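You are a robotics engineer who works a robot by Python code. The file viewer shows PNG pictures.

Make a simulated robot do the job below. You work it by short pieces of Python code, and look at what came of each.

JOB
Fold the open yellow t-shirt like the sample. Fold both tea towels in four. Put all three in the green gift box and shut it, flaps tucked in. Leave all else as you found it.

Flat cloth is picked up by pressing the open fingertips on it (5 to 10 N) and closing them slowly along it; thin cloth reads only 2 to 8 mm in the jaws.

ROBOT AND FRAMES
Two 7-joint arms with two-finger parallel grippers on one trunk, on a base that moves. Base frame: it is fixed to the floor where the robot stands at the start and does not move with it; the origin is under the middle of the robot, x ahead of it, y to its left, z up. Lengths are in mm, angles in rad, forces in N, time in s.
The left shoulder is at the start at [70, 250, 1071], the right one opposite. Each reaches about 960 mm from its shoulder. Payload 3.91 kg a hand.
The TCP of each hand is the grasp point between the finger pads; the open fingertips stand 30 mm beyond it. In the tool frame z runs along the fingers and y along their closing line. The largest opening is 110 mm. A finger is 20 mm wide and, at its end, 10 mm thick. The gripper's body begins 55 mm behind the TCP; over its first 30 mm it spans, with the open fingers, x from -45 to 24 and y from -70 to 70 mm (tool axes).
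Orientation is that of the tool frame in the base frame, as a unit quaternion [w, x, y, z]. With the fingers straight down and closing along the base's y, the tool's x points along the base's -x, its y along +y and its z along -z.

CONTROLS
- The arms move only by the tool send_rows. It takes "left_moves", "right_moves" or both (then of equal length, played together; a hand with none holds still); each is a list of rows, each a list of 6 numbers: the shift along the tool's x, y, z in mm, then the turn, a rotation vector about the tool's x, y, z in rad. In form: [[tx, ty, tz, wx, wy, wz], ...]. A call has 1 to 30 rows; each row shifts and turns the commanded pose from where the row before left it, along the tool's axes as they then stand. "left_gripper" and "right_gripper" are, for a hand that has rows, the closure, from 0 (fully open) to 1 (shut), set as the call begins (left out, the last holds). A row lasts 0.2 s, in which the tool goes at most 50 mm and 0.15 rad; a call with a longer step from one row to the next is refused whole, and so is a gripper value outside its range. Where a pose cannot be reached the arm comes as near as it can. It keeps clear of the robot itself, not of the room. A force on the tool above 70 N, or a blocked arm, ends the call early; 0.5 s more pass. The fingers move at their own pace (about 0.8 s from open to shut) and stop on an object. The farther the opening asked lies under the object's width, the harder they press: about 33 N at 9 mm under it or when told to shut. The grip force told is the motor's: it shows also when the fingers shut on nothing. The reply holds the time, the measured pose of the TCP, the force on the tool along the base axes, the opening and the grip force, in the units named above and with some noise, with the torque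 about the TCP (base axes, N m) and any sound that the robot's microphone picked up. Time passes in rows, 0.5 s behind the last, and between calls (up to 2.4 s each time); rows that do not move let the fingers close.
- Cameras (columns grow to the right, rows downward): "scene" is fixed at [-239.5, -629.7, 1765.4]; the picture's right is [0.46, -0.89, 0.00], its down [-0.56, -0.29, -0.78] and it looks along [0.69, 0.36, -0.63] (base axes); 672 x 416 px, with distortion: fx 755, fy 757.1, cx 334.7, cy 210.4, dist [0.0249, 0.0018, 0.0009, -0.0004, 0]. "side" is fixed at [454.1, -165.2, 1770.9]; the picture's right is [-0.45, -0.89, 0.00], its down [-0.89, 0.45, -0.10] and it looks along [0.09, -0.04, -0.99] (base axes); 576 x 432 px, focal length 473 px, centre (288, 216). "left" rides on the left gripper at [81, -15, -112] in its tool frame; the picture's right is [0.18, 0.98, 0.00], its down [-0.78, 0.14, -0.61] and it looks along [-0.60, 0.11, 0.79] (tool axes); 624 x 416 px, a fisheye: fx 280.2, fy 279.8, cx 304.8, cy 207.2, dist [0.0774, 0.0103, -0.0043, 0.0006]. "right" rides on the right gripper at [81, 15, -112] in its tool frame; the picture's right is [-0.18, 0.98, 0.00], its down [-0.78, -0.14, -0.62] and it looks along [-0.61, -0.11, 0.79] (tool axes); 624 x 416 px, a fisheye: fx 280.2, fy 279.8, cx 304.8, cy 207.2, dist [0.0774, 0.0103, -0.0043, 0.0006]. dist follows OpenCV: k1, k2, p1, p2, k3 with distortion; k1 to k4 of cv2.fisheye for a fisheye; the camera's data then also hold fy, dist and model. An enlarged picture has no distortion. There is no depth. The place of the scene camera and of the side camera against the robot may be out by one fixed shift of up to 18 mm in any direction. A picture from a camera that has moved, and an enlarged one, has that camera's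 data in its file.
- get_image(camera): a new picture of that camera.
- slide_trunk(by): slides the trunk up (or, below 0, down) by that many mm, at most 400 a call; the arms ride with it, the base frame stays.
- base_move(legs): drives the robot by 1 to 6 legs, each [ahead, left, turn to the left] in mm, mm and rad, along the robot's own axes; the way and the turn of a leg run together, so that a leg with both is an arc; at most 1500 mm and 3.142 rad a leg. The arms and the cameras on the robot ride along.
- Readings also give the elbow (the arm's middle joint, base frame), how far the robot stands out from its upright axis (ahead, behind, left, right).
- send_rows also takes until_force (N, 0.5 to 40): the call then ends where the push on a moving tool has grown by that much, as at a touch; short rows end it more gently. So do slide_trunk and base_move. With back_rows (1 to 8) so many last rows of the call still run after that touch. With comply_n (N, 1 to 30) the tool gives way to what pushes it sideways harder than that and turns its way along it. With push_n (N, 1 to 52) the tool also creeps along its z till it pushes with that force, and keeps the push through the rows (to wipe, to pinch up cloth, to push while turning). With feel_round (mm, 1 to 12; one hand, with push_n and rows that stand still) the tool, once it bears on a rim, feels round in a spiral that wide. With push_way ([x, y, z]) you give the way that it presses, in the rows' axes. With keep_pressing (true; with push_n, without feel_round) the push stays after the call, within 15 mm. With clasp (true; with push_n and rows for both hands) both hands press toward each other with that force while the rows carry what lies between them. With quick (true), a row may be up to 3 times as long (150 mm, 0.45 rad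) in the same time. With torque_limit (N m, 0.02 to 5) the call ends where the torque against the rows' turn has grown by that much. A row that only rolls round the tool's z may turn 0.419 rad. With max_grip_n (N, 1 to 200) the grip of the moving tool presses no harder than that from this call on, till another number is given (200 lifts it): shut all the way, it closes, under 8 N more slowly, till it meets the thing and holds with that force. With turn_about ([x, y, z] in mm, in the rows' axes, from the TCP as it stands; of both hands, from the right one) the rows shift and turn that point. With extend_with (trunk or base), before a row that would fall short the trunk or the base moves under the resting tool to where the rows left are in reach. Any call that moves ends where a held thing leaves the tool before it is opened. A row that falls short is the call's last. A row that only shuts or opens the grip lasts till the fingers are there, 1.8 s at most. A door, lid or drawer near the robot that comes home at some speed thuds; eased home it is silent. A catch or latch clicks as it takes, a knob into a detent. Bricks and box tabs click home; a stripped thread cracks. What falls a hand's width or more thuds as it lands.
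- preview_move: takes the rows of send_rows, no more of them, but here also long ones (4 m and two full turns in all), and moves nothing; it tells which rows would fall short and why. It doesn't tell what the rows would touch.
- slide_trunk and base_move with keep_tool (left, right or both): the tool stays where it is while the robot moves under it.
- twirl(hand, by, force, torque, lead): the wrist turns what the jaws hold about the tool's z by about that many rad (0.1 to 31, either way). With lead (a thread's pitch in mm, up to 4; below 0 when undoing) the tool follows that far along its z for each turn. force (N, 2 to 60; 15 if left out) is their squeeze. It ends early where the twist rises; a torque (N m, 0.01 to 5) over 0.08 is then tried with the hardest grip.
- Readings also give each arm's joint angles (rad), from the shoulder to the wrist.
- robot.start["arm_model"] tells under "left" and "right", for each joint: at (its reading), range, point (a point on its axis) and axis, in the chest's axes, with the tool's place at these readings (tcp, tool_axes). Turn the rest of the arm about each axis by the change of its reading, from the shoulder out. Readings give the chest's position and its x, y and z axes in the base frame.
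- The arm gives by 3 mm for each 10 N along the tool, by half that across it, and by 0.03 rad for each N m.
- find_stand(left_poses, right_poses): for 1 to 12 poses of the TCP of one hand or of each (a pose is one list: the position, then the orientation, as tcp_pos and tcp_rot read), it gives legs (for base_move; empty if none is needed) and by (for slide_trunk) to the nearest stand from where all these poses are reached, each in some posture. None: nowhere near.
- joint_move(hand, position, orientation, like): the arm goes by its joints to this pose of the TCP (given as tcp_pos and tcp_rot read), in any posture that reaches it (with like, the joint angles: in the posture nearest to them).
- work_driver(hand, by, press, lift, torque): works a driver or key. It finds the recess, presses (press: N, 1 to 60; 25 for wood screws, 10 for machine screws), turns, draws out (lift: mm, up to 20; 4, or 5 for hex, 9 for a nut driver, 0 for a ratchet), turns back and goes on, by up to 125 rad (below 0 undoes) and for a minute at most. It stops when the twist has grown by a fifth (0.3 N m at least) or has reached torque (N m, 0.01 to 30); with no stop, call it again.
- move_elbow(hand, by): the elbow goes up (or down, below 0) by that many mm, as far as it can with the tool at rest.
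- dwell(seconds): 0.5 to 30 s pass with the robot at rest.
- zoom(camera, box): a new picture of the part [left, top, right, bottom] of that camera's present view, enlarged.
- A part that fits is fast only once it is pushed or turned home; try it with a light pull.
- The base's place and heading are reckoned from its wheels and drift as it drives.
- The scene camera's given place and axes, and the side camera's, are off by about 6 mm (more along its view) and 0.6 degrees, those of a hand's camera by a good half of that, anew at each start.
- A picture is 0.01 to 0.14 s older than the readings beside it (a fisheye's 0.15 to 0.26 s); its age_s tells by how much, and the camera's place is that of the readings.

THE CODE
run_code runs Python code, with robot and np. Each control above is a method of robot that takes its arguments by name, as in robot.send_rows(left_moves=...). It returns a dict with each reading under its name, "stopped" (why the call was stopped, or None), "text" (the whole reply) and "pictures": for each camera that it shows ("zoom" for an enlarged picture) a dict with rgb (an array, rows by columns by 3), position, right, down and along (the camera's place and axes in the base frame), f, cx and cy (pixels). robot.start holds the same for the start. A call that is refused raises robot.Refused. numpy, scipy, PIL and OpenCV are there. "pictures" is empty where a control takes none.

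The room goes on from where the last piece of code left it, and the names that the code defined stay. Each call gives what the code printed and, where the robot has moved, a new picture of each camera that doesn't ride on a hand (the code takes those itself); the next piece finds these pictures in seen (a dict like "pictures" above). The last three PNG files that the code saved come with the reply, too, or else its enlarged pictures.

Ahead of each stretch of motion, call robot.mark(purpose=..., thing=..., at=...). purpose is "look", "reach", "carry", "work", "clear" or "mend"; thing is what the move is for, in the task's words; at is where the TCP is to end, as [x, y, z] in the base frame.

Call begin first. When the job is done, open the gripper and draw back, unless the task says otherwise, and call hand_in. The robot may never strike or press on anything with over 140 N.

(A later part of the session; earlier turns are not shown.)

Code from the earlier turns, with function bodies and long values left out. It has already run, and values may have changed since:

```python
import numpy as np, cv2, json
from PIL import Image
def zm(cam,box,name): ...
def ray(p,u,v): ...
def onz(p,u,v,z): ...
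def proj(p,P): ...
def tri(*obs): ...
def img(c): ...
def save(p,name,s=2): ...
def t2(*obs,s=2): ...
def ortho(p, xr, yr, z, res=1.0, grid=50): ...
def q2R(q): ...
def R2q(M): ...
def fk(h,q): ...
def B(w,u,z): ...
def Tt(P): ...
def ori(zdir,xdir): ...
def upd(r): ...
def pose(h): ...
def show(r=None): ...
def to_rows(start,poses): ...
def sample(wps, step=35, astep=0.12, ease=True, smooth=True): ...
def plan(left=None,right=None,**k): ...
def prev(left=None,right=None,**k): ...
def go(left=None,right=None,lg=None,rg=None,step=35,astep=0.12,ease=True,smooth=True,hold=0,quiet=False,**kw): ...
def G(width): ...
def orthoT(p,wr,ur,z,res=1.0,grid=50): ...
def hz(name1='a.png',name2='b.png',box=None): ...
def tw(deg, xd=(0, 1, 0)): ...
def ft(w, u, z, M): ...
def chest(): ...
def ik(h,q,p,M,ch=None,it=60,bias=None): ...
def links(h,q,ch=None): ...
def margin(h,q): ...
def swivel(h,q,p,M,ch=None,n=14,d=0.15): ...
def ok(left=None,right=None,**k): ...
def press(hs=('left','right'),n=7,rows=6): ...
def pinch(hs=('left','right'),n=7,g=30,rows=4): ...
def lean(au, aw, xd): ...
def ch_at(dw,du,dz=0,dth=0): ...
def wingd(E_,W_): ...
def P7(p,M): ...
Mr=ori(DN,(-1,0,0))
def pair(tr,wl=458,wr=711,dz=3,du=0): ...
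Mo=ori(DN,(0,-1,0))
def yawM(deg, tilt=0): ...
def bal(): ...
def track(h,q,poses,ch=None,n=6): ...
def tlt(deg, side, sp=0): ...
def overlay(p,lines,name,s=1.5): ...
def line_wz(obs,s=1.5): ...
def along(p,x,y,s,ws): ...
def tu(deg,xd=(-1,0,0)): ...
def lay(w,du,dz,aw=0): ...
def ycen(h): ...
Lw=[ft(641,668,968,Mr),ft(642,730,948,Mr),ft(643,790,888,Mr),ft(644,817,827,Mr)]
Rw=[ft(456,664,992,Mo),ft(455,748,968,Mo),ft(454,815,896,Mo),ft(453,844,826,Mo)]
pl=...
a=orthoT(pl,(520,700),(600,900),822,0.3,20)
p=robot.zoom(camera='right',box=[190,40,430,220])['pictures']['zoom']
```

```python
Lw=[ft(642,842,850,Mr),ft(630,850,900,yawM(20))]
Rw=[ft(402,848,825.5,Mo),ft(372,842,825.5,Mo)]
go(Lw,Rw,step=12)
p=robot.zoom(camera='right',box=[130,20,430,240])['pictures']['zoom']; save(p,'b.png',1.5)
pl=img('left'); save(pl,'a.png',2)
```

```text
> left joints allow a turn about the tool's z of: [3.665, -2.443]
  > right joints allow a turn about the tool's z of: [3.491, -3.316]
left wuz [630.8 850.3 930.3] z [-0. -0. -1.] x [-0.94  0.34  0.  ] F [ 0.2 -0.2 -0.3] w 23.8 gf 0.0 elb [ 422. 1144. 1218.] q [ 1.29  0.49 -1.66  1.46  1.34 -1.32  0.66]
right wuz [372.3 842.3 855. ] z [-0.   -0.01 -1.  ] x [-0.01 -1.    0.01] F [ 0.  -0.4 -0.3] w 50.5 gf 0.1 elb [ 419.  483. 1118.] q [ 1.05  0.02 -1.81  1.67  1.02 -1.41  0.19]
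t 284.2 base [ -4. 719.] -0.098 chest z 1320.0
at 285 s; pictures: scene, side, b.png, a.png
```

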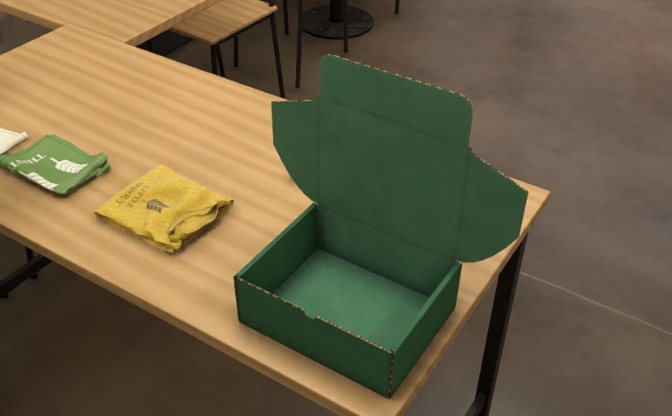

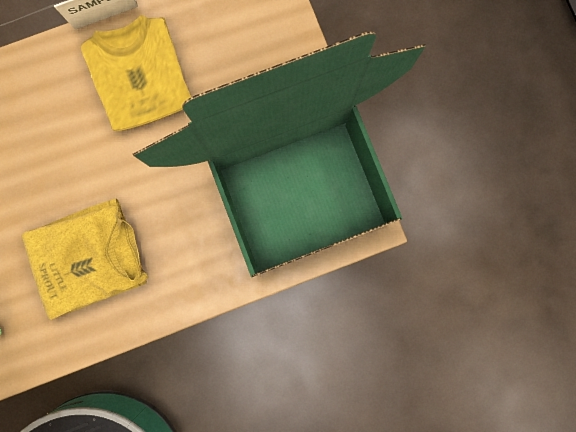

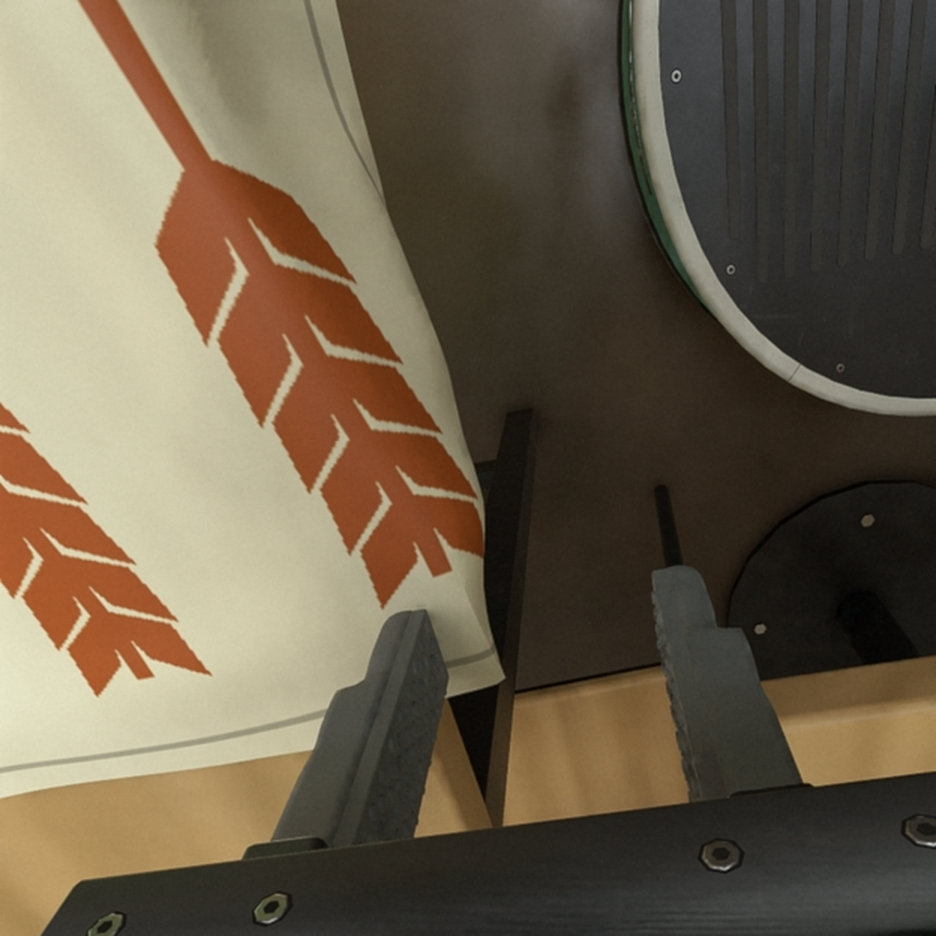

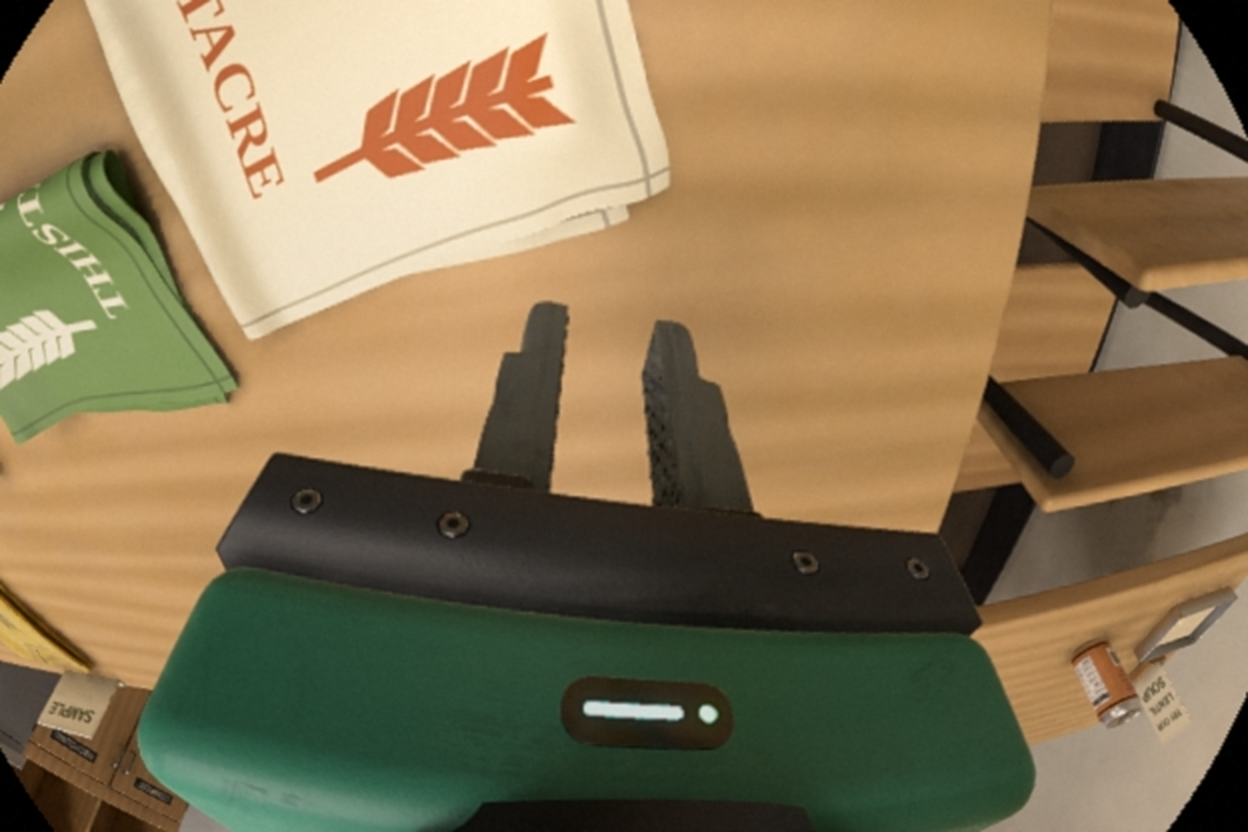

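```python
a=orthoT(pl,(500,700),(600,920),821,0.35,20); save(a,'c.png',1.0) if not isinstance(a,Image.Image) else a.save('c.png')
ML=tlt(72,'left',3); MR=tlt(72,'right',3)
Lw=[ft(560,865,915,yawM(55)),ft(440,860,900,tlt(15,'left',3)),ft(355,845,835,ML)]
Rw=[ft(350,800,850,tlt(10,'right',2)),ft(345,720,850,tlt(40,'right',3)),ft(350,680,830,MR)]
if ok(Lw,Rw,step=35,astep=0.14):
    robot.mark(purpose='reach',thing='white tea towel, near corners',at=list(B(384,835,835)))
    go(Lw,Rw,lg=G(60),rg=G(60),step=35,astep=0.14)
    zl=robot.zoom(camera='left',box=[170,40,430,270])['pictures']['zoom']; zr=robot.zoom(camera='right',box=[190,40,450,270])['pictures']['zoom']
    us=range(620,940,20)
    L=[([(412,u,817) for u in us],(255,0,0),lambda x:str(x[1])),([(412,u,790) for u in us],(0,0,255),lambda x:str(x[1]))]
    overlay(zl,L,'a.png'); overlay(zr,L,'b.png')
```

```text
18 rows: every row is in reach
  > left joints allow a turn about the tool's z of: [3.665, -2.793]
  > right joints allow a turn about the tool's z of: [2.967, -3.491]
left wuz [326.2 846.7 842.6] z [ 0.95 -0.05 -0.31] x [ 0.05  1.   -0.01] F [ 0.5  0.2 -0.1] w 59.8 gf 0.0 elb [ 282. 1170. 1041.] q [ 0.67  0.56 -2.18  2.04 -0.85 -1.81  0.46]
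right wuz [321.4 678.1 839.6] z [ 0.95  0.05 -0.31] x [ 0.05 -1.   -0.02] F [ 0.2 -0.4 -0.1] w 59.5 gf 0.0 elb [ 335.  383. 1031.] q [ 0.77  0.26 -2.3   1.94 -0.62 -1.98  0.53]
t 289.6 base [ -4. 719.] -0.098 chest z 1319.8
at 290 s; pictures: scene, side, c.png, a.png, b.png
```

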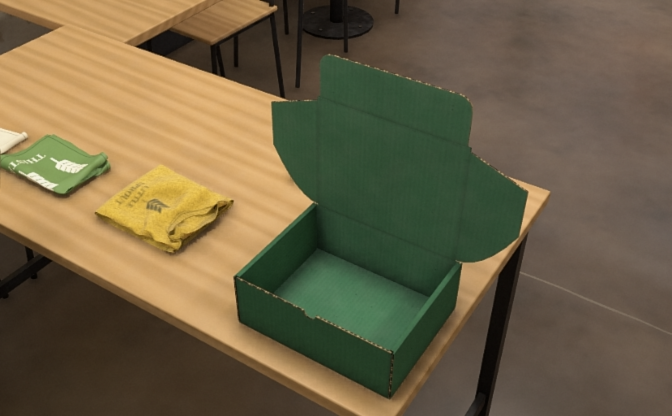

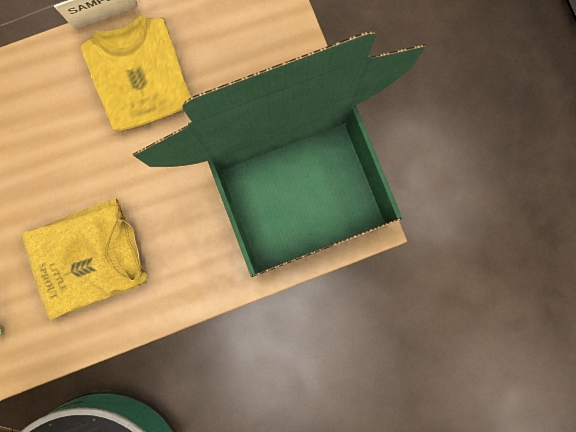

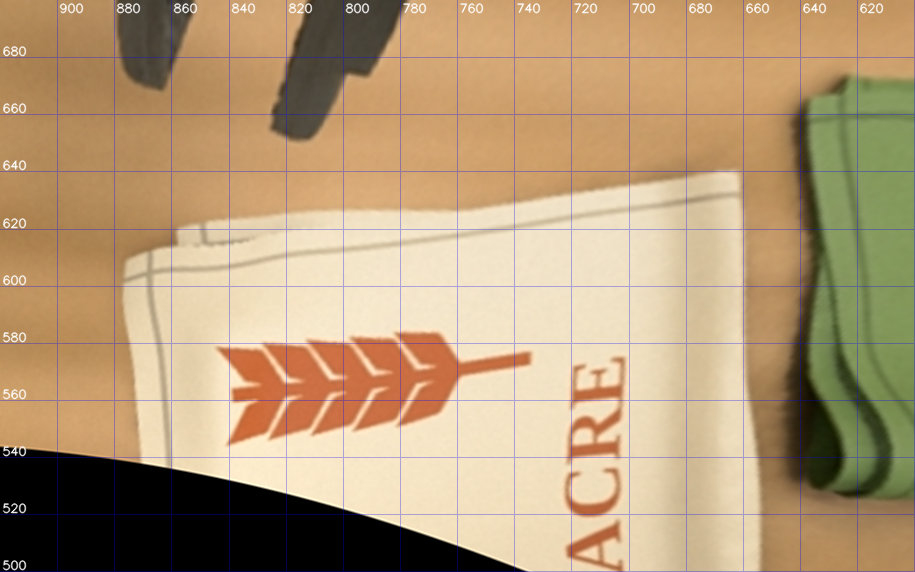

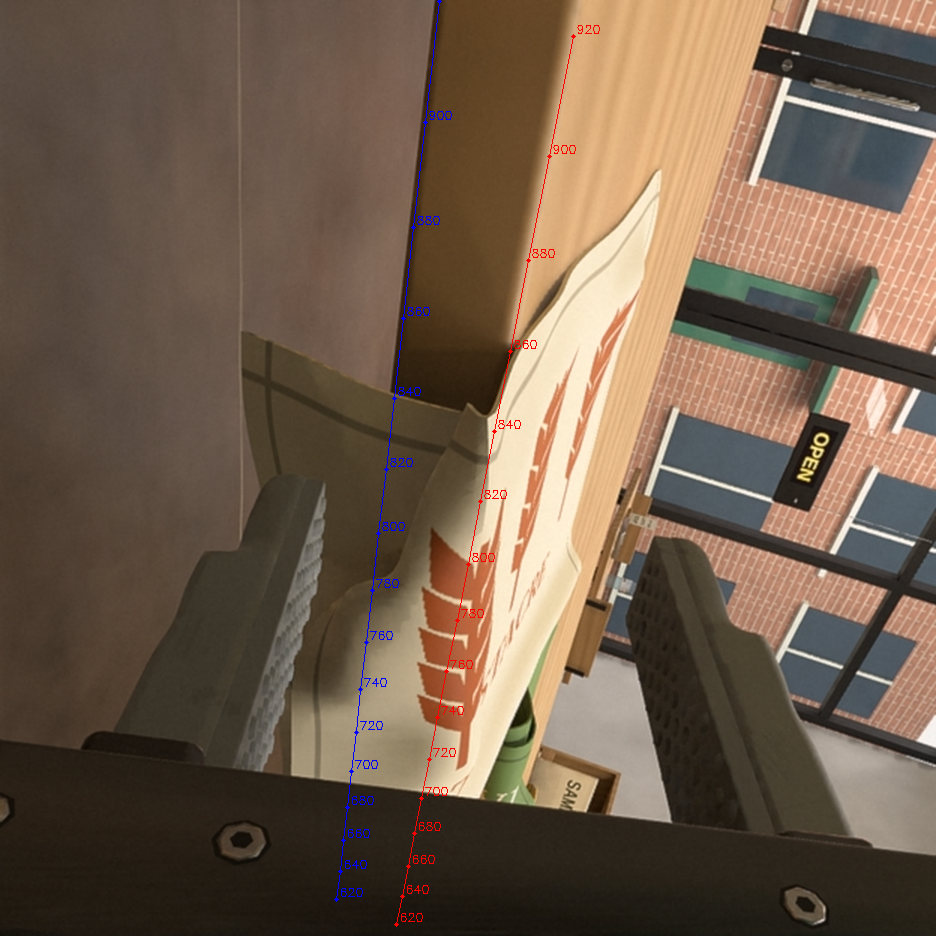

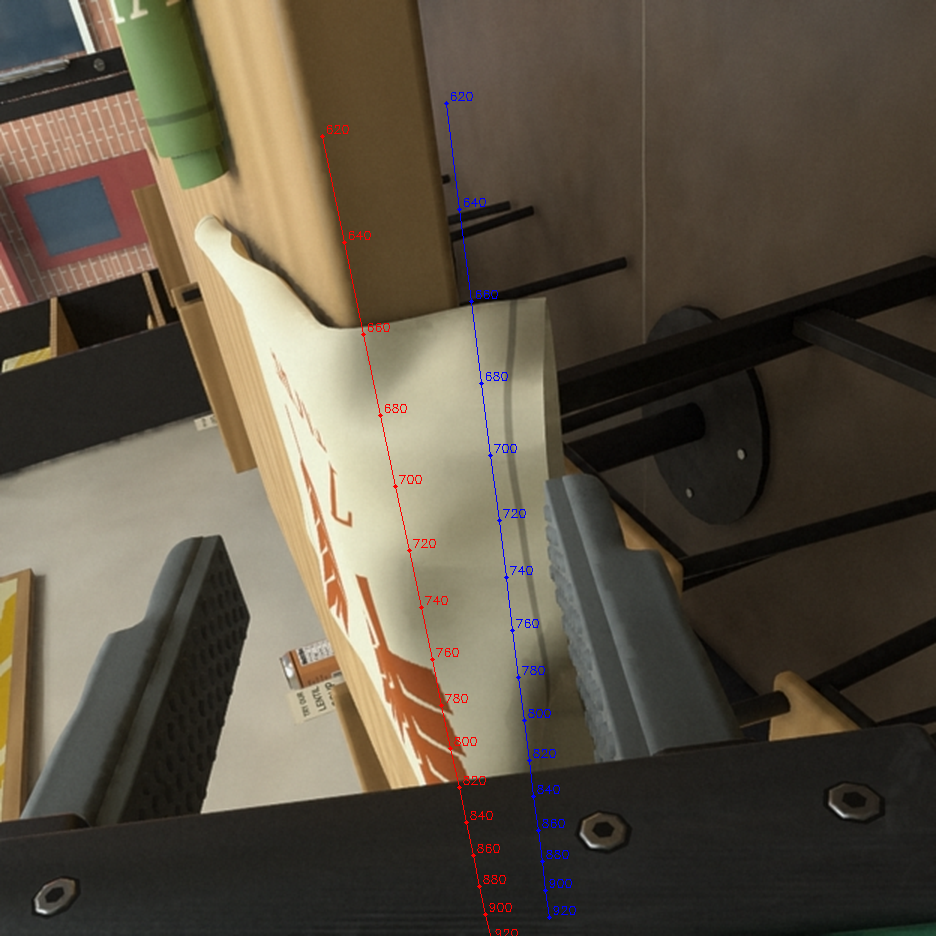

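```python
p=robot.zoom(camera='left',box=[225,110,335,240])['pictures']['zoom']
a=(np.clip((p['rgb']/255.)**0.7,0,1)*255).astype(np.uint8); save(a,'a.png',1.5)
p2=robot.zoom(camera='left',box=[280,115,330,175])['pictures']['zoom']
a=(np.clip((p2['rgb']/255.)**0.7,0,1)*255).astype(np.uint8); save(a,'b.png',1.5)
for nm,(x,y) in dict(tucktip=(470,403),bend=(488,417),sil1=(430,490),sil2=(392,570),sil3=(335,610),Bcorner=(243,332),Bside=(395,392),Them=(295,690)).items():
    print(nm,along(zl,x,y,1.5,(380,390,400,410)))
for nm,(x,y) in dict(foldcorner=(545,298),hem=(552,440),Bhem=(563,440)).items():
    print(nm,along(zr,x,y,1.5,(380,390,400,410)))
```

```text
tucktip [[380.0, 859.0, 818.0], [390.0, 855.0, 816.0], [400.0, 850.0, 813.0], [410.0, 846.0, 810.0]]
bend [[380.0, 858.0, 823.0], [390.0, 853.0, 820.0], [400.0, 848.0, 818.0], [410.0, 844.0, 815.0]]
sil1 [[380.0, 837.0, 813.0], [390.0, 831.0, 810.0], [400.0, 825.0, 807.0], [410.0, 820.0, 804.0]]
sil2 [[380.0, 813.0, 806.0], [390.0, 806.0, 803.0], [400.0, 798.0, 800.0], [410.0, 791.0, 796.0]]
sil3 [[380.0, 795.0, 793.0], [390.0, 787.0, 788.0], [400.0, 778.0, 784.0], [410.0, 770.0, 780.0]]
Bcorner [[380.0, 859.0, 767.0], [390.0, 855.0, 761.0], [400.0, 850.0, 755.0], [410.0, 845.0, 749.0]]
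Bside [[380.0, 857.0, 802.0], [390.0, 852.0, 798.0], [400.0, 847.0, 795.0], [410.0, 843.0, 791.0]]
Them [[380.0, 762.0, 783.0], [390.0, 752.0, 778.0], [400.0, 741.0, 773.0], [410.0, 731.0, 768.0]]
foldcorner [[380.0, 652.0, 786.0], [390.0, 656.0, 781.0], [400.0, 660.0, 777.0], [410.0, 664.0, 772.0]]
hem [[380.0, 684.0, 786.0], [390.0, 689.0, 782.0], [400.0, 695.0, 777.0], [410.0, 700.0, 773.0]]
Bhem [[380.0, 684.0, 784.0], [390.0, 690.0, 779.0], [400.0, 696.0, 774.0], [410.0, 701.0, 770.0]]
at 290 s; pictures: a.png, b.png
```

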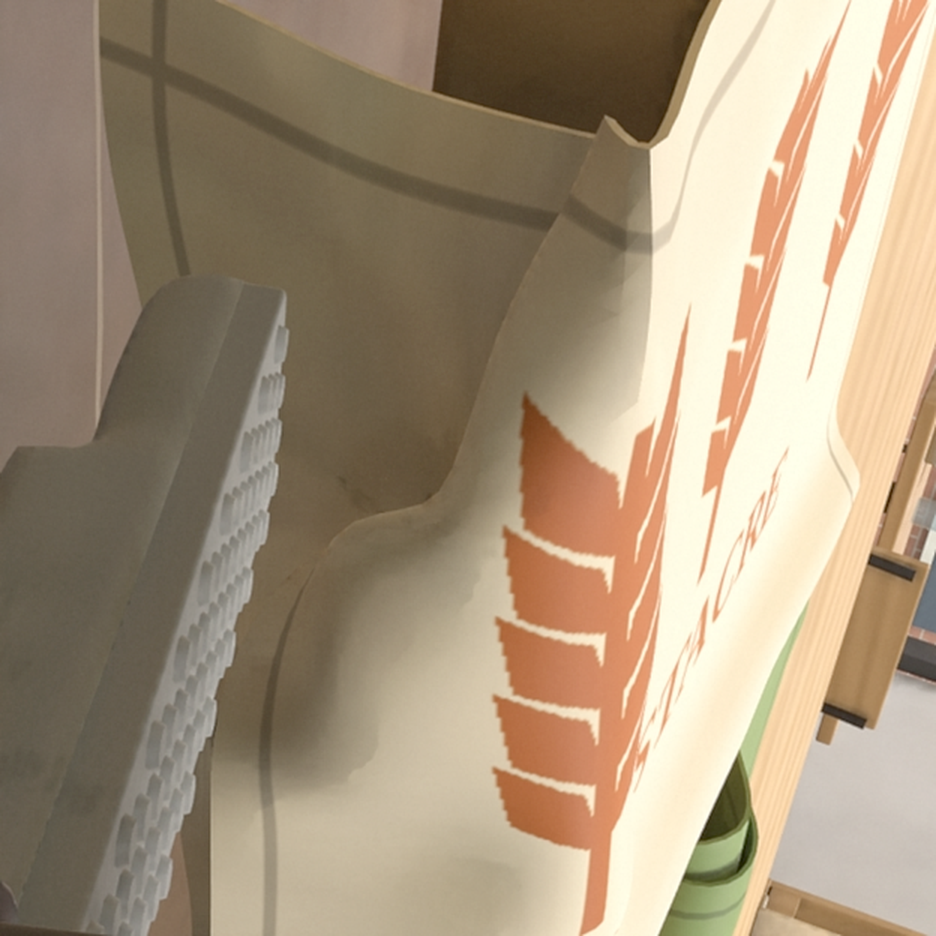

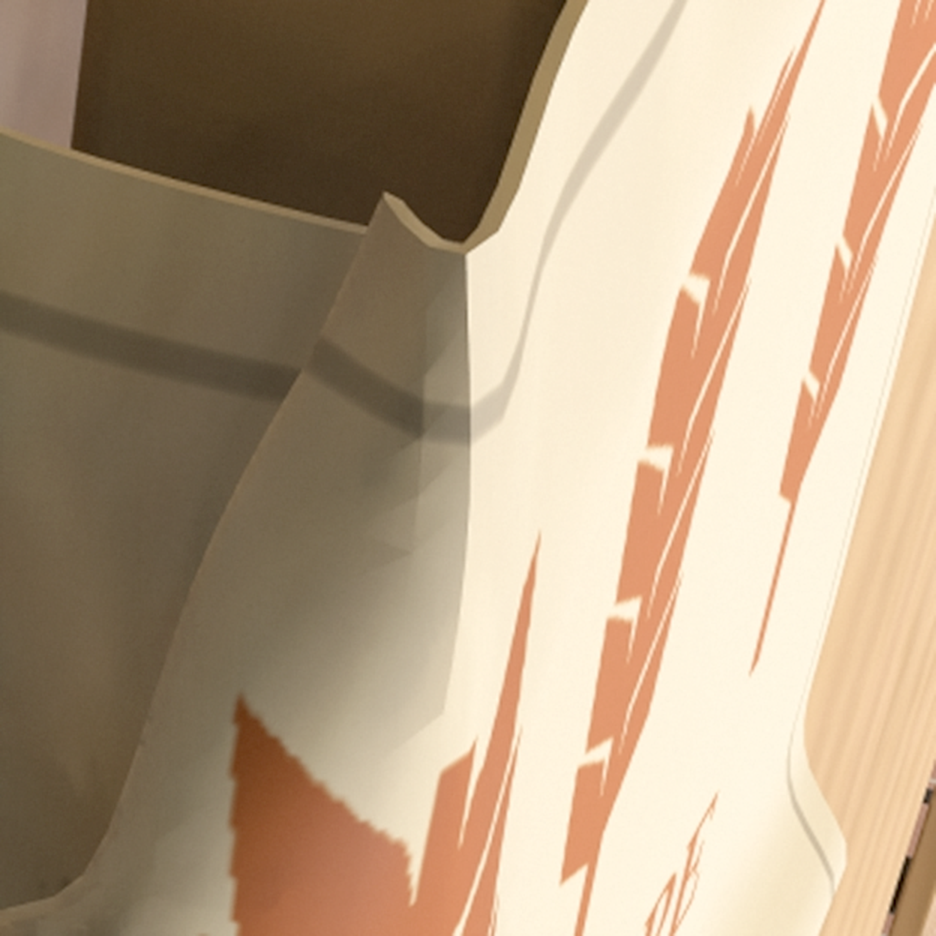

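```python
robot.mark(purpose='mend',thing='white tea towel, tucked corner',at=list(B(383,845,875)))
Lw=[ft(385,845,824,ML),ft(409,845,825,ML),ft(412,845,845,ML),ft(411,845,868,ML)]
if ok(Lw,None,step=12):
    go(Lw,None,step=12)
    p=robot.zoom(camera='left',box=[190,90,370,270])['pictures']['zoom']
    a=(np.clip((p['rgb']/255.)**0.8,0,1)*255).astype(np.uint8); save(a,'a.png',1.5)
    p2=robot.zoom(camera='right',box=[250,120,400,270])['pictures']['zoom']; save(p2,'b.png',1.5)
```

```text
10 rows: every row is in reach
  > left joints allow a turn about the tool's z of: [3.84, -4.189]
left wuz [382.2 846.2 878.4] z [ 0.95 -0.06 -0.31] x [ 0.05  1.   -0.01] F [ 0.8  0.5 -0.2] w 59.8 gf 0.0 elb [ 277. 1198. 1059.] q [ 0.69  0.64 -2.    2.1  -0.8  -1.66  0.34]
right wuz [321.4 678.2 839.6] z [ 0.95  0.05 -0.31] x [ 0.05 -1.   -0.02] F [-0.1 -0.4 -0.1] w 59.5 gf 0.2 elb [ 335.  383. 1031.] q [ 0.77  0.26 -2.3   1.94 -0.62 -1.98  0.53]
t 292.0 base [ -4. 719.] -0.098 chest z 1319.7
at 292 s; pictures: scene, side, a.png, b.png
```

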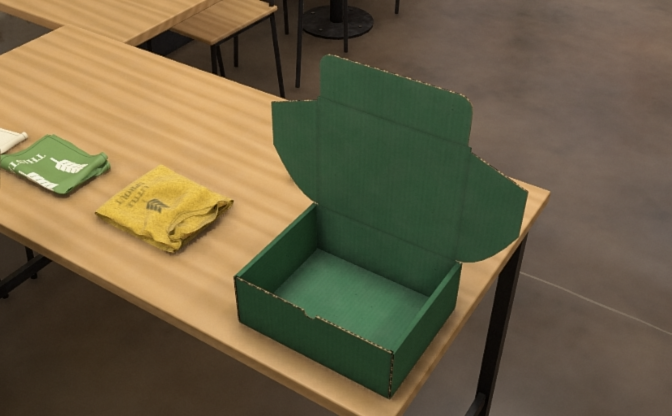

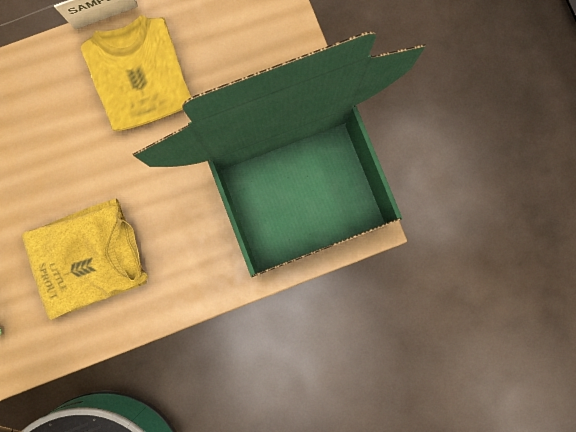

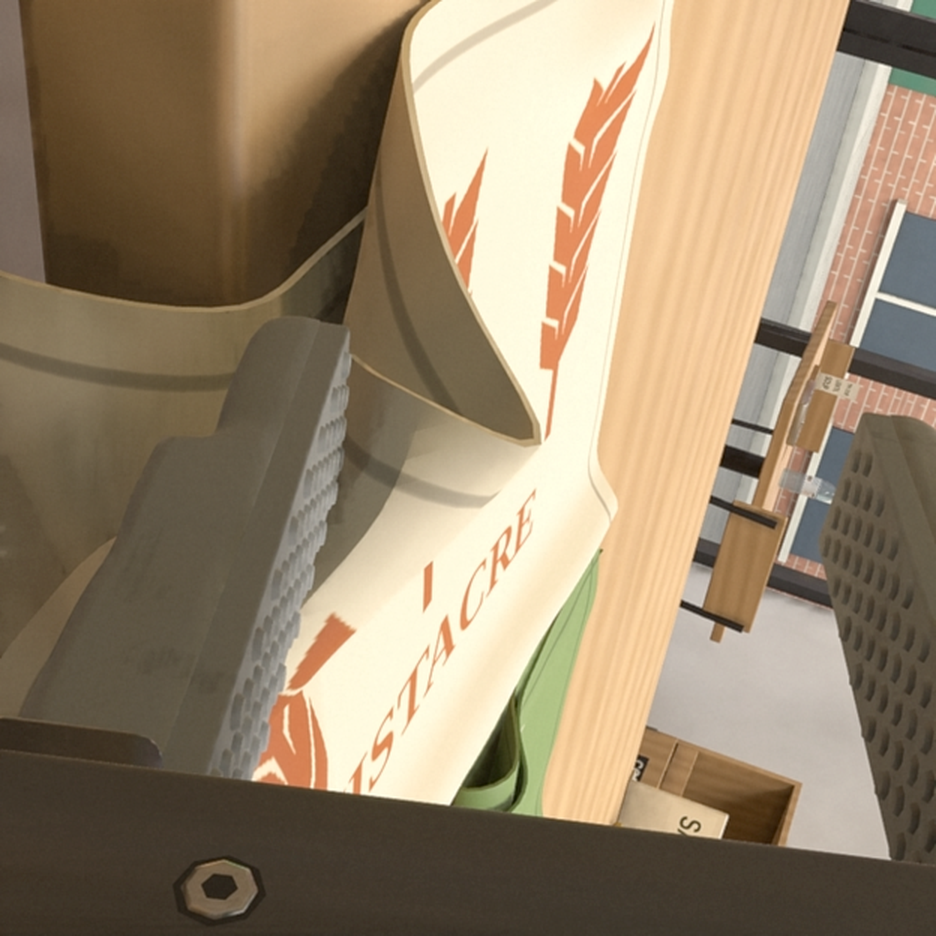

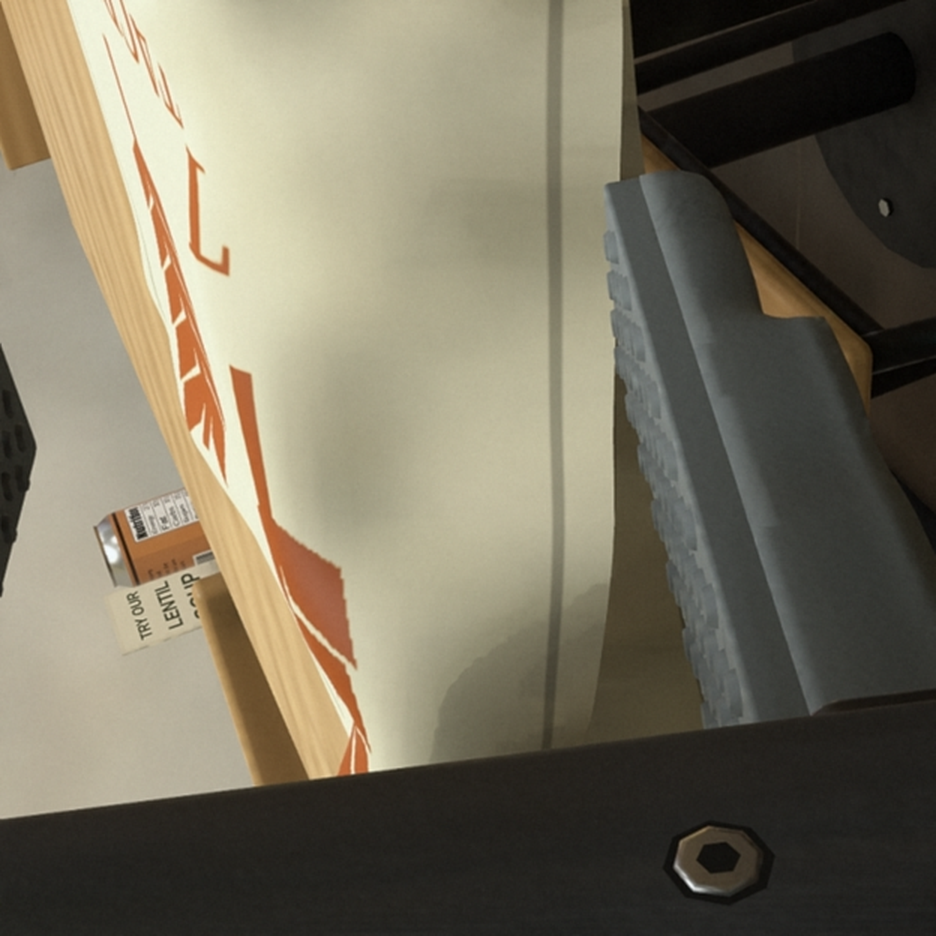

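```python
for nm,(x,y) in dict(A=(540,440),flapedge=(440,405),atpad=(352,358),tip=(348,325),base=(408,50),Bedge=(240,308),other=(110,545)).items():
    print(nm,along(p,x,y,1.5,(390,400,410,420,430)))
p3=robot.zoom(camera='left',box=[170,130,290,270])['pictures']['zoom']
a=(np.clip((p3['rgb']/255.)**0.6,0,1)*255).astype(np.uint8); save(a,'a.png',1.5)
```

```text
A [[390.0, 853.0, 867.0], [400.0, 846.0, 864.0], [410.0, 840.0, 862.0], [420.0, 833.0, 859.0], [430.0, 826.0, 856.0]]
flapedge [[390.0, 853.0, 855.0], [400.0, 847.0, 852.0], [410.0, 840.0, 848.0], [420.0, 833.0, 844.0], [430.0, 826.0, 841.0]]
atpad [[390.0, 856.0, 845.0], [400.0, 849.0, 840.0], [410.0, 842.0, 836.0], [420.0, 835.0, 831.0], [430.0, 829.0, 826.0]]
tip [[390.0, 859.0, 844.0], [400.0, 853.0, 839.0], [410.0, 846.0, 835.0], [420.0, 840.0, 830.0], [430.0, 834.0, 825.0]]
base [[390.0, 889.0, 848.0], [400.0, 885.0, 844.0], [410.0, 881.0, 840.0], [420.0, 878.0, 836.0], [430.0, 874.0, 831.0]]
Bedge [[390.0, 857.0, 831.0], [400.0, 850.0, 826.0], [410.0, 844.0, 820.0], [420.0, 837.0, 814.0], [430.0, 830.0, 808.0]]
other [[390.0, 816.0, 813.0], [400.0, 806.0, 805.0], [410.0, 796.0, 798.0], [420.0, 786.0, 791.0], [430.0, 775.0, 783.0]]
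at 292 s; pictures: a.png
```

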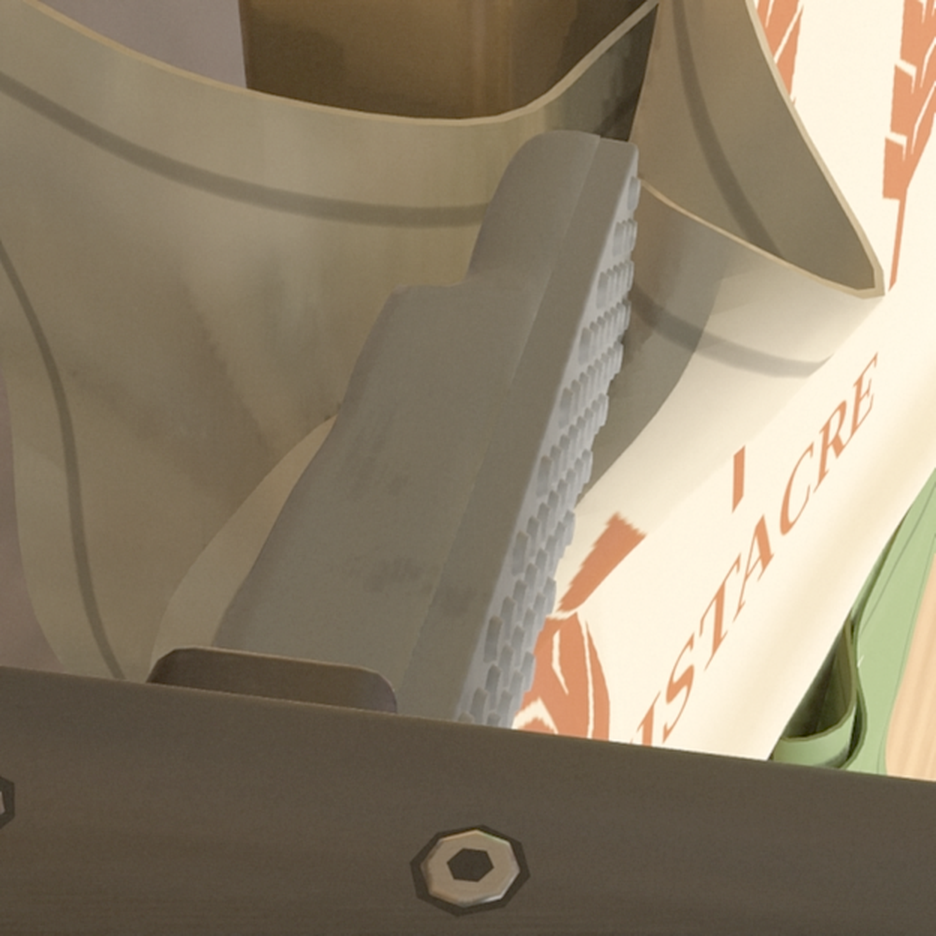

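```python
MS=lean(-45,0,(0,1,0))
Lw=[ft(398,858,868,tlt(66,'left',6)),ft(398,885,862,lean(-30,35,(0,1,0))),ft(405,888,850,MS)]
if ok(Lw,None,step=25,astep=0.14):
    go(Lw,None,lg=G(40),step=25,astep=0.14)
    pt=robot.zoom(camera='left',box=[190,90,410,270])['pictures']['zoom']
    a=(np.clip((pt['rgb']/255.)**0.8,0,1)*255).astype(np.uint8); save(a,'a.png',1.5); print(Tt(pt['position']))
```

```text
12 rows: every row is in reach
  > left joints allow a turn about the tool's z of: [5.061, -2.269]
left wuz [404.8 908.5 870.1] z [ 0.01 -0.71 -0.71] x [-0.    0.71 -0.71] F [0.8 0.2 1. ] w 41.5 gf 0.1 elb [ 342. 1269. 1293.] q [ 1.54  0.86 -2.53  1.98 -0.03  0.13  0.9 ]
right wuz [321.5 678.6 839.7] z [ 0.95  0.05 -0.31] x [ 0.05 -1.   -0.01] F [ 0.  -0.5  0.1] w 59.5 gf 0.0 elb [ 337.  383. 1030.] q [ 0.77  0.26 -2.3   1.94 -0.63 -1.98  0.53]
t 295.8 base [ -4. 719.] -0.098 chest z 1318.2
[ 388.23292236 1044.95338078  891.8       ]
at 296 s; pictures: scene, side, a.png
```

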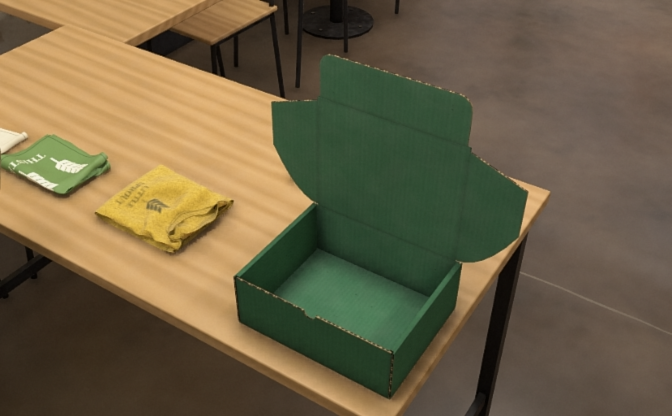

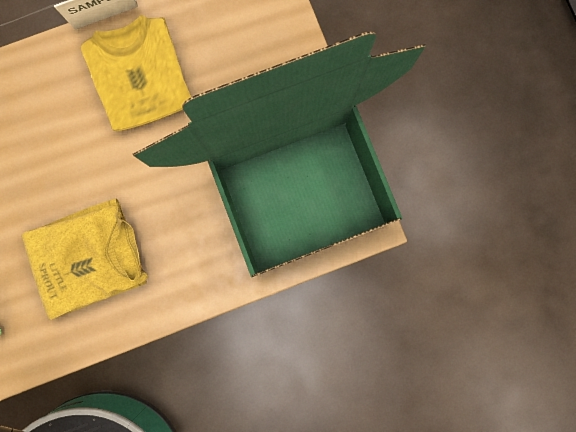

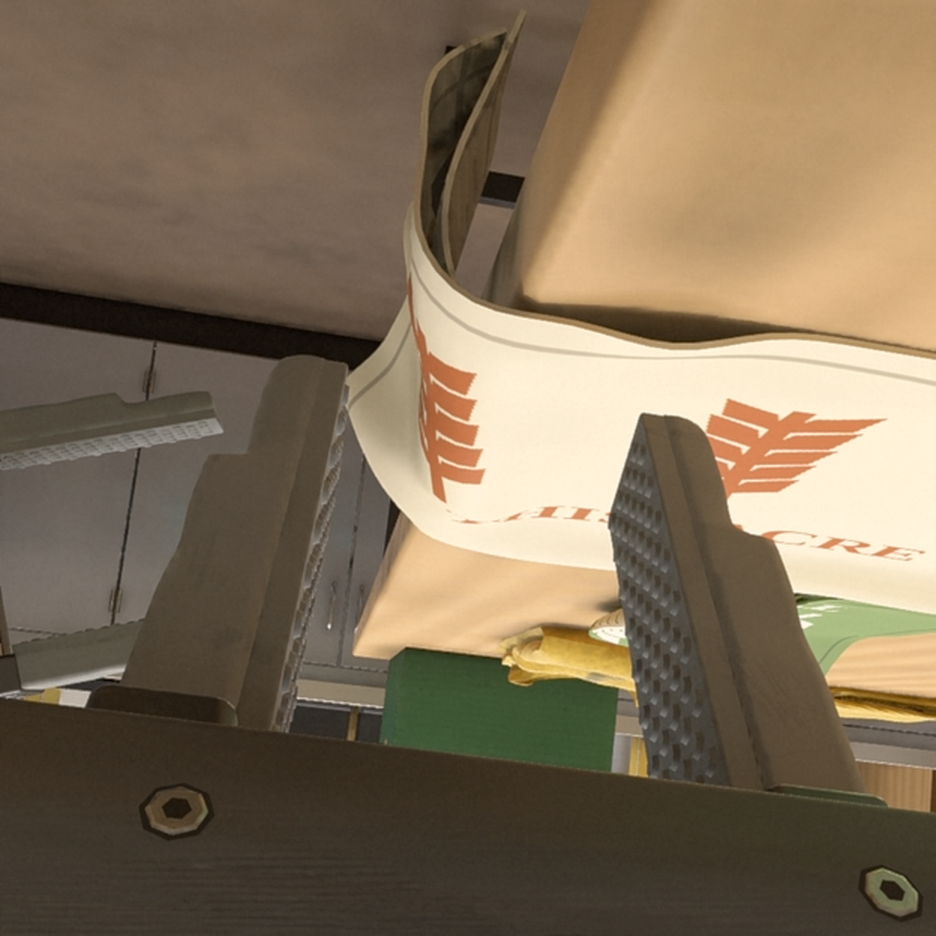

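```python
zr=robot.zoom(camera='right',box=[190,40,450,270])['pictures']['zoom']; overlay(zr,L,'b.png')
o,d=ray(zr,545/1.5,298/1.5); o=Tt(o); d=Tt(d)
pts=[tuple((o+d*(w-o[0])/d[0]).round()) for w in (360,370,380,390,400,410)]
overlay(pt,[(pts,(255,0,0),lambda x:'%d,%d'%(x[0],x[2])),([(412,u,817) for u in range(640,900,40)],(0,0,255),lambda x:str(x[1]))],'a.png')
def alongu(p,x,y,s,us):
    o,d=ray(p,(x+.5)/s-.5,(y+.5)/s-.5); o=Tt(o); d=Tt(d)
    return [(o+d*(u-o[1])/d[1]).round(0).tolist() for u in us]
for nm,(x,y) in dict(Tc=(503,33),Bc=(525,12),Tb=(425,90),Bb=(443,200)).items(): print(nm,alongu(pt,x,y,1.5,(840,850,860)))
```

```text
Tc [[401.0, 840.0, 753.0], [400.0, 850.0, 760.0], [400.0, 860.0, 767.0]]
Bc [[405.0, 840.0, 748.0], [404.0, 850.0, 755.0], [403.0, 860.0, 762.0]]
Tb [[387.0, 840.0, 769.0], [387.0, 850.0, 775.0], [387.0, 860.0, 781.0]]
Bb [[393.0, 840.0, 791.0], [393.0, 850.0, 796.0], [393.0, 860.0, 800.0]]
at 296 s; pictures: b.png, a.png
```

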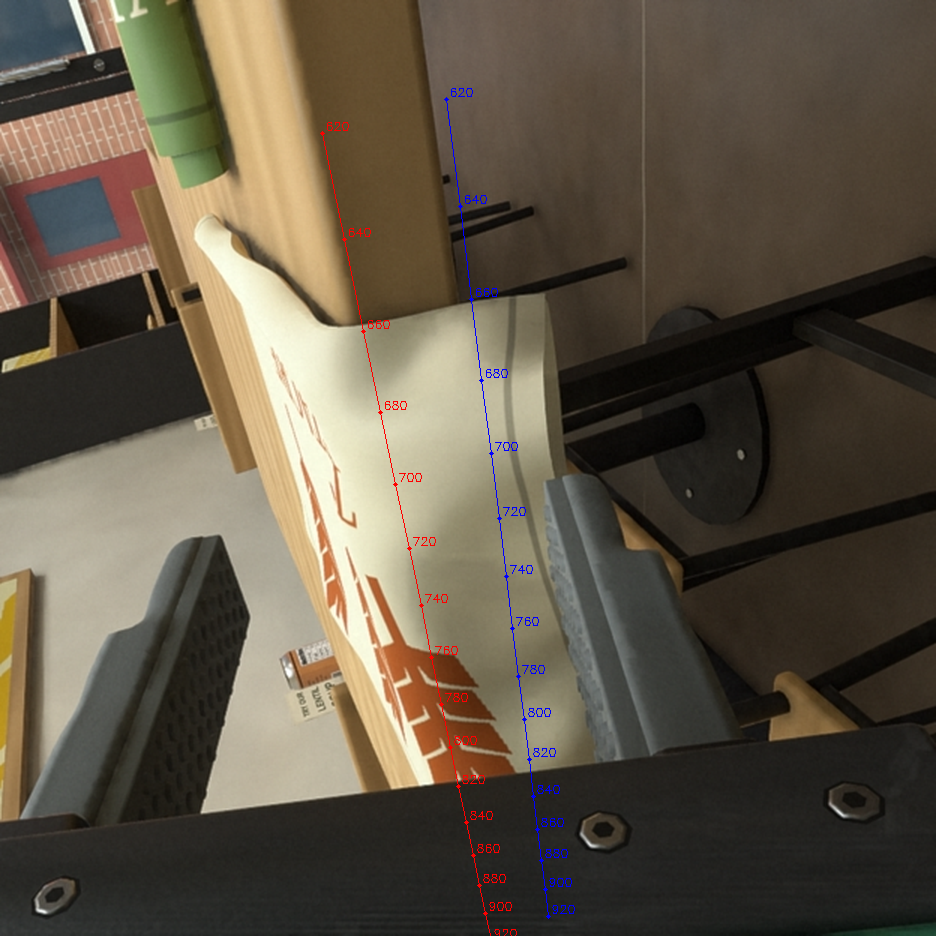

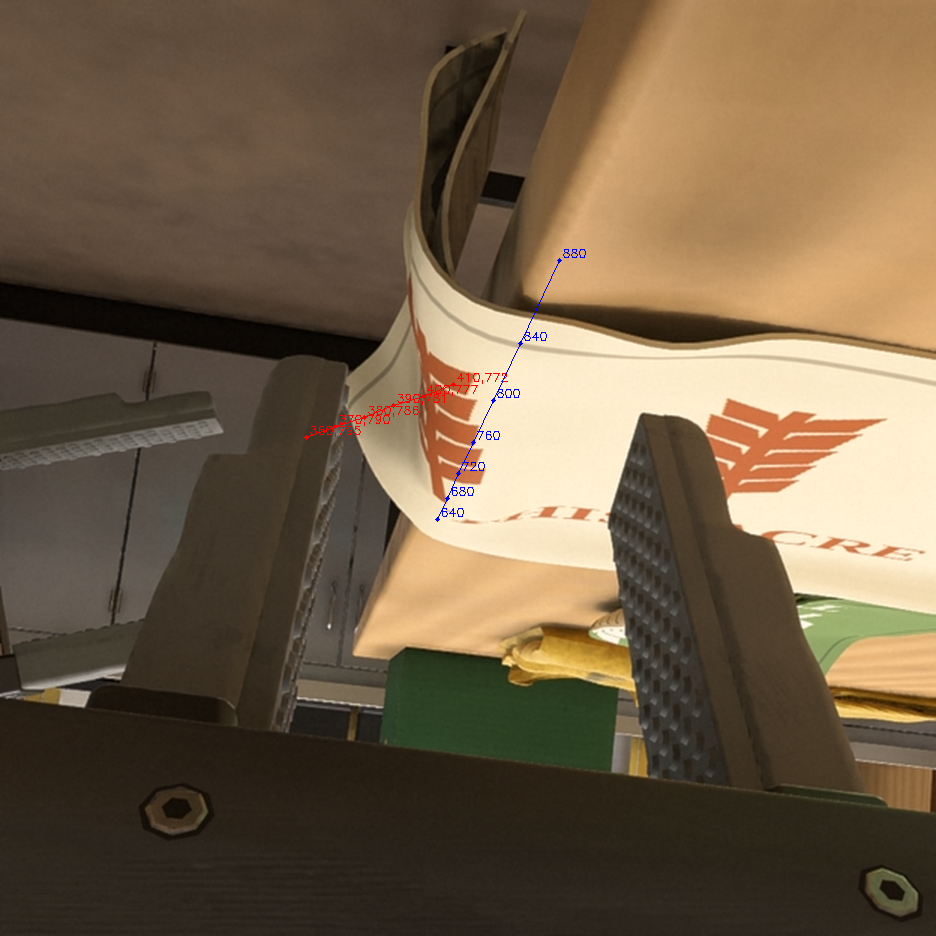

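```python
robot.mark(purpose='reach',thing='white tea towel, near corners',at=list(B(360,664,835)))
Lw=[ft(385,885,862,lean(-25,35,(0,1,0))),ft(355,855,845,tlt(62,'left',6)),ft(345,815,815,ML),ft(345,800,805,ML)]
Rw=[ft(352,668,802,MR),ft(402,664,798,MR),ft(401,664,825,MR),ft(392,664,841,MR)]
if ok(Lw,Rw,step=20,astep=0.14):
    go(Lw,Rw,lg=G(60),step=20,astep=0.14)
    zl=robot.zoom(camera='left',box=[170,40,430,270])['pictures']['zoom']; zr=robot.zoom(camera='right',box=[190,40,450,270])['pictures']['zoom']
    overlay(zl,L,'a.png'); overlay(zr,L,'b.png')
```

```text
14 rows: every row is in reach
  > left joints allow a turn about the tool's z of: [3.665, -2.793]
  > right joints allow a turn about the tool's z of: [2.967, -3.84]
left wuz [316.3 803.  814.4] z [ 0.95 -0.05 -0.31] x [ 0.05  1.   -0.02] F [0.6 0.6 0.4] w 59.5 gf 0.0 elb [ 230. 1149.  997.] q [ 0.48  0.5  -1.98  1.91 -0.94 -1.7   0.36]
right wuz [363.6 662.6 849.5] z [ 0.95  0.05 -0.31] x [ 0.05 -1.   -0.02] F [ 0.1  0.  -0.4] w 59.5 gf 0.1 elb [ 282.  313. 1018.] q [ 0.63  0.46 -2.    1.96 -0.79 -1.73  0.34]
t 299.8 base [ -4. 719.] -0.098 chest z 1319.7
at 300 s; pictures: scene, side, a.png, b.png
```

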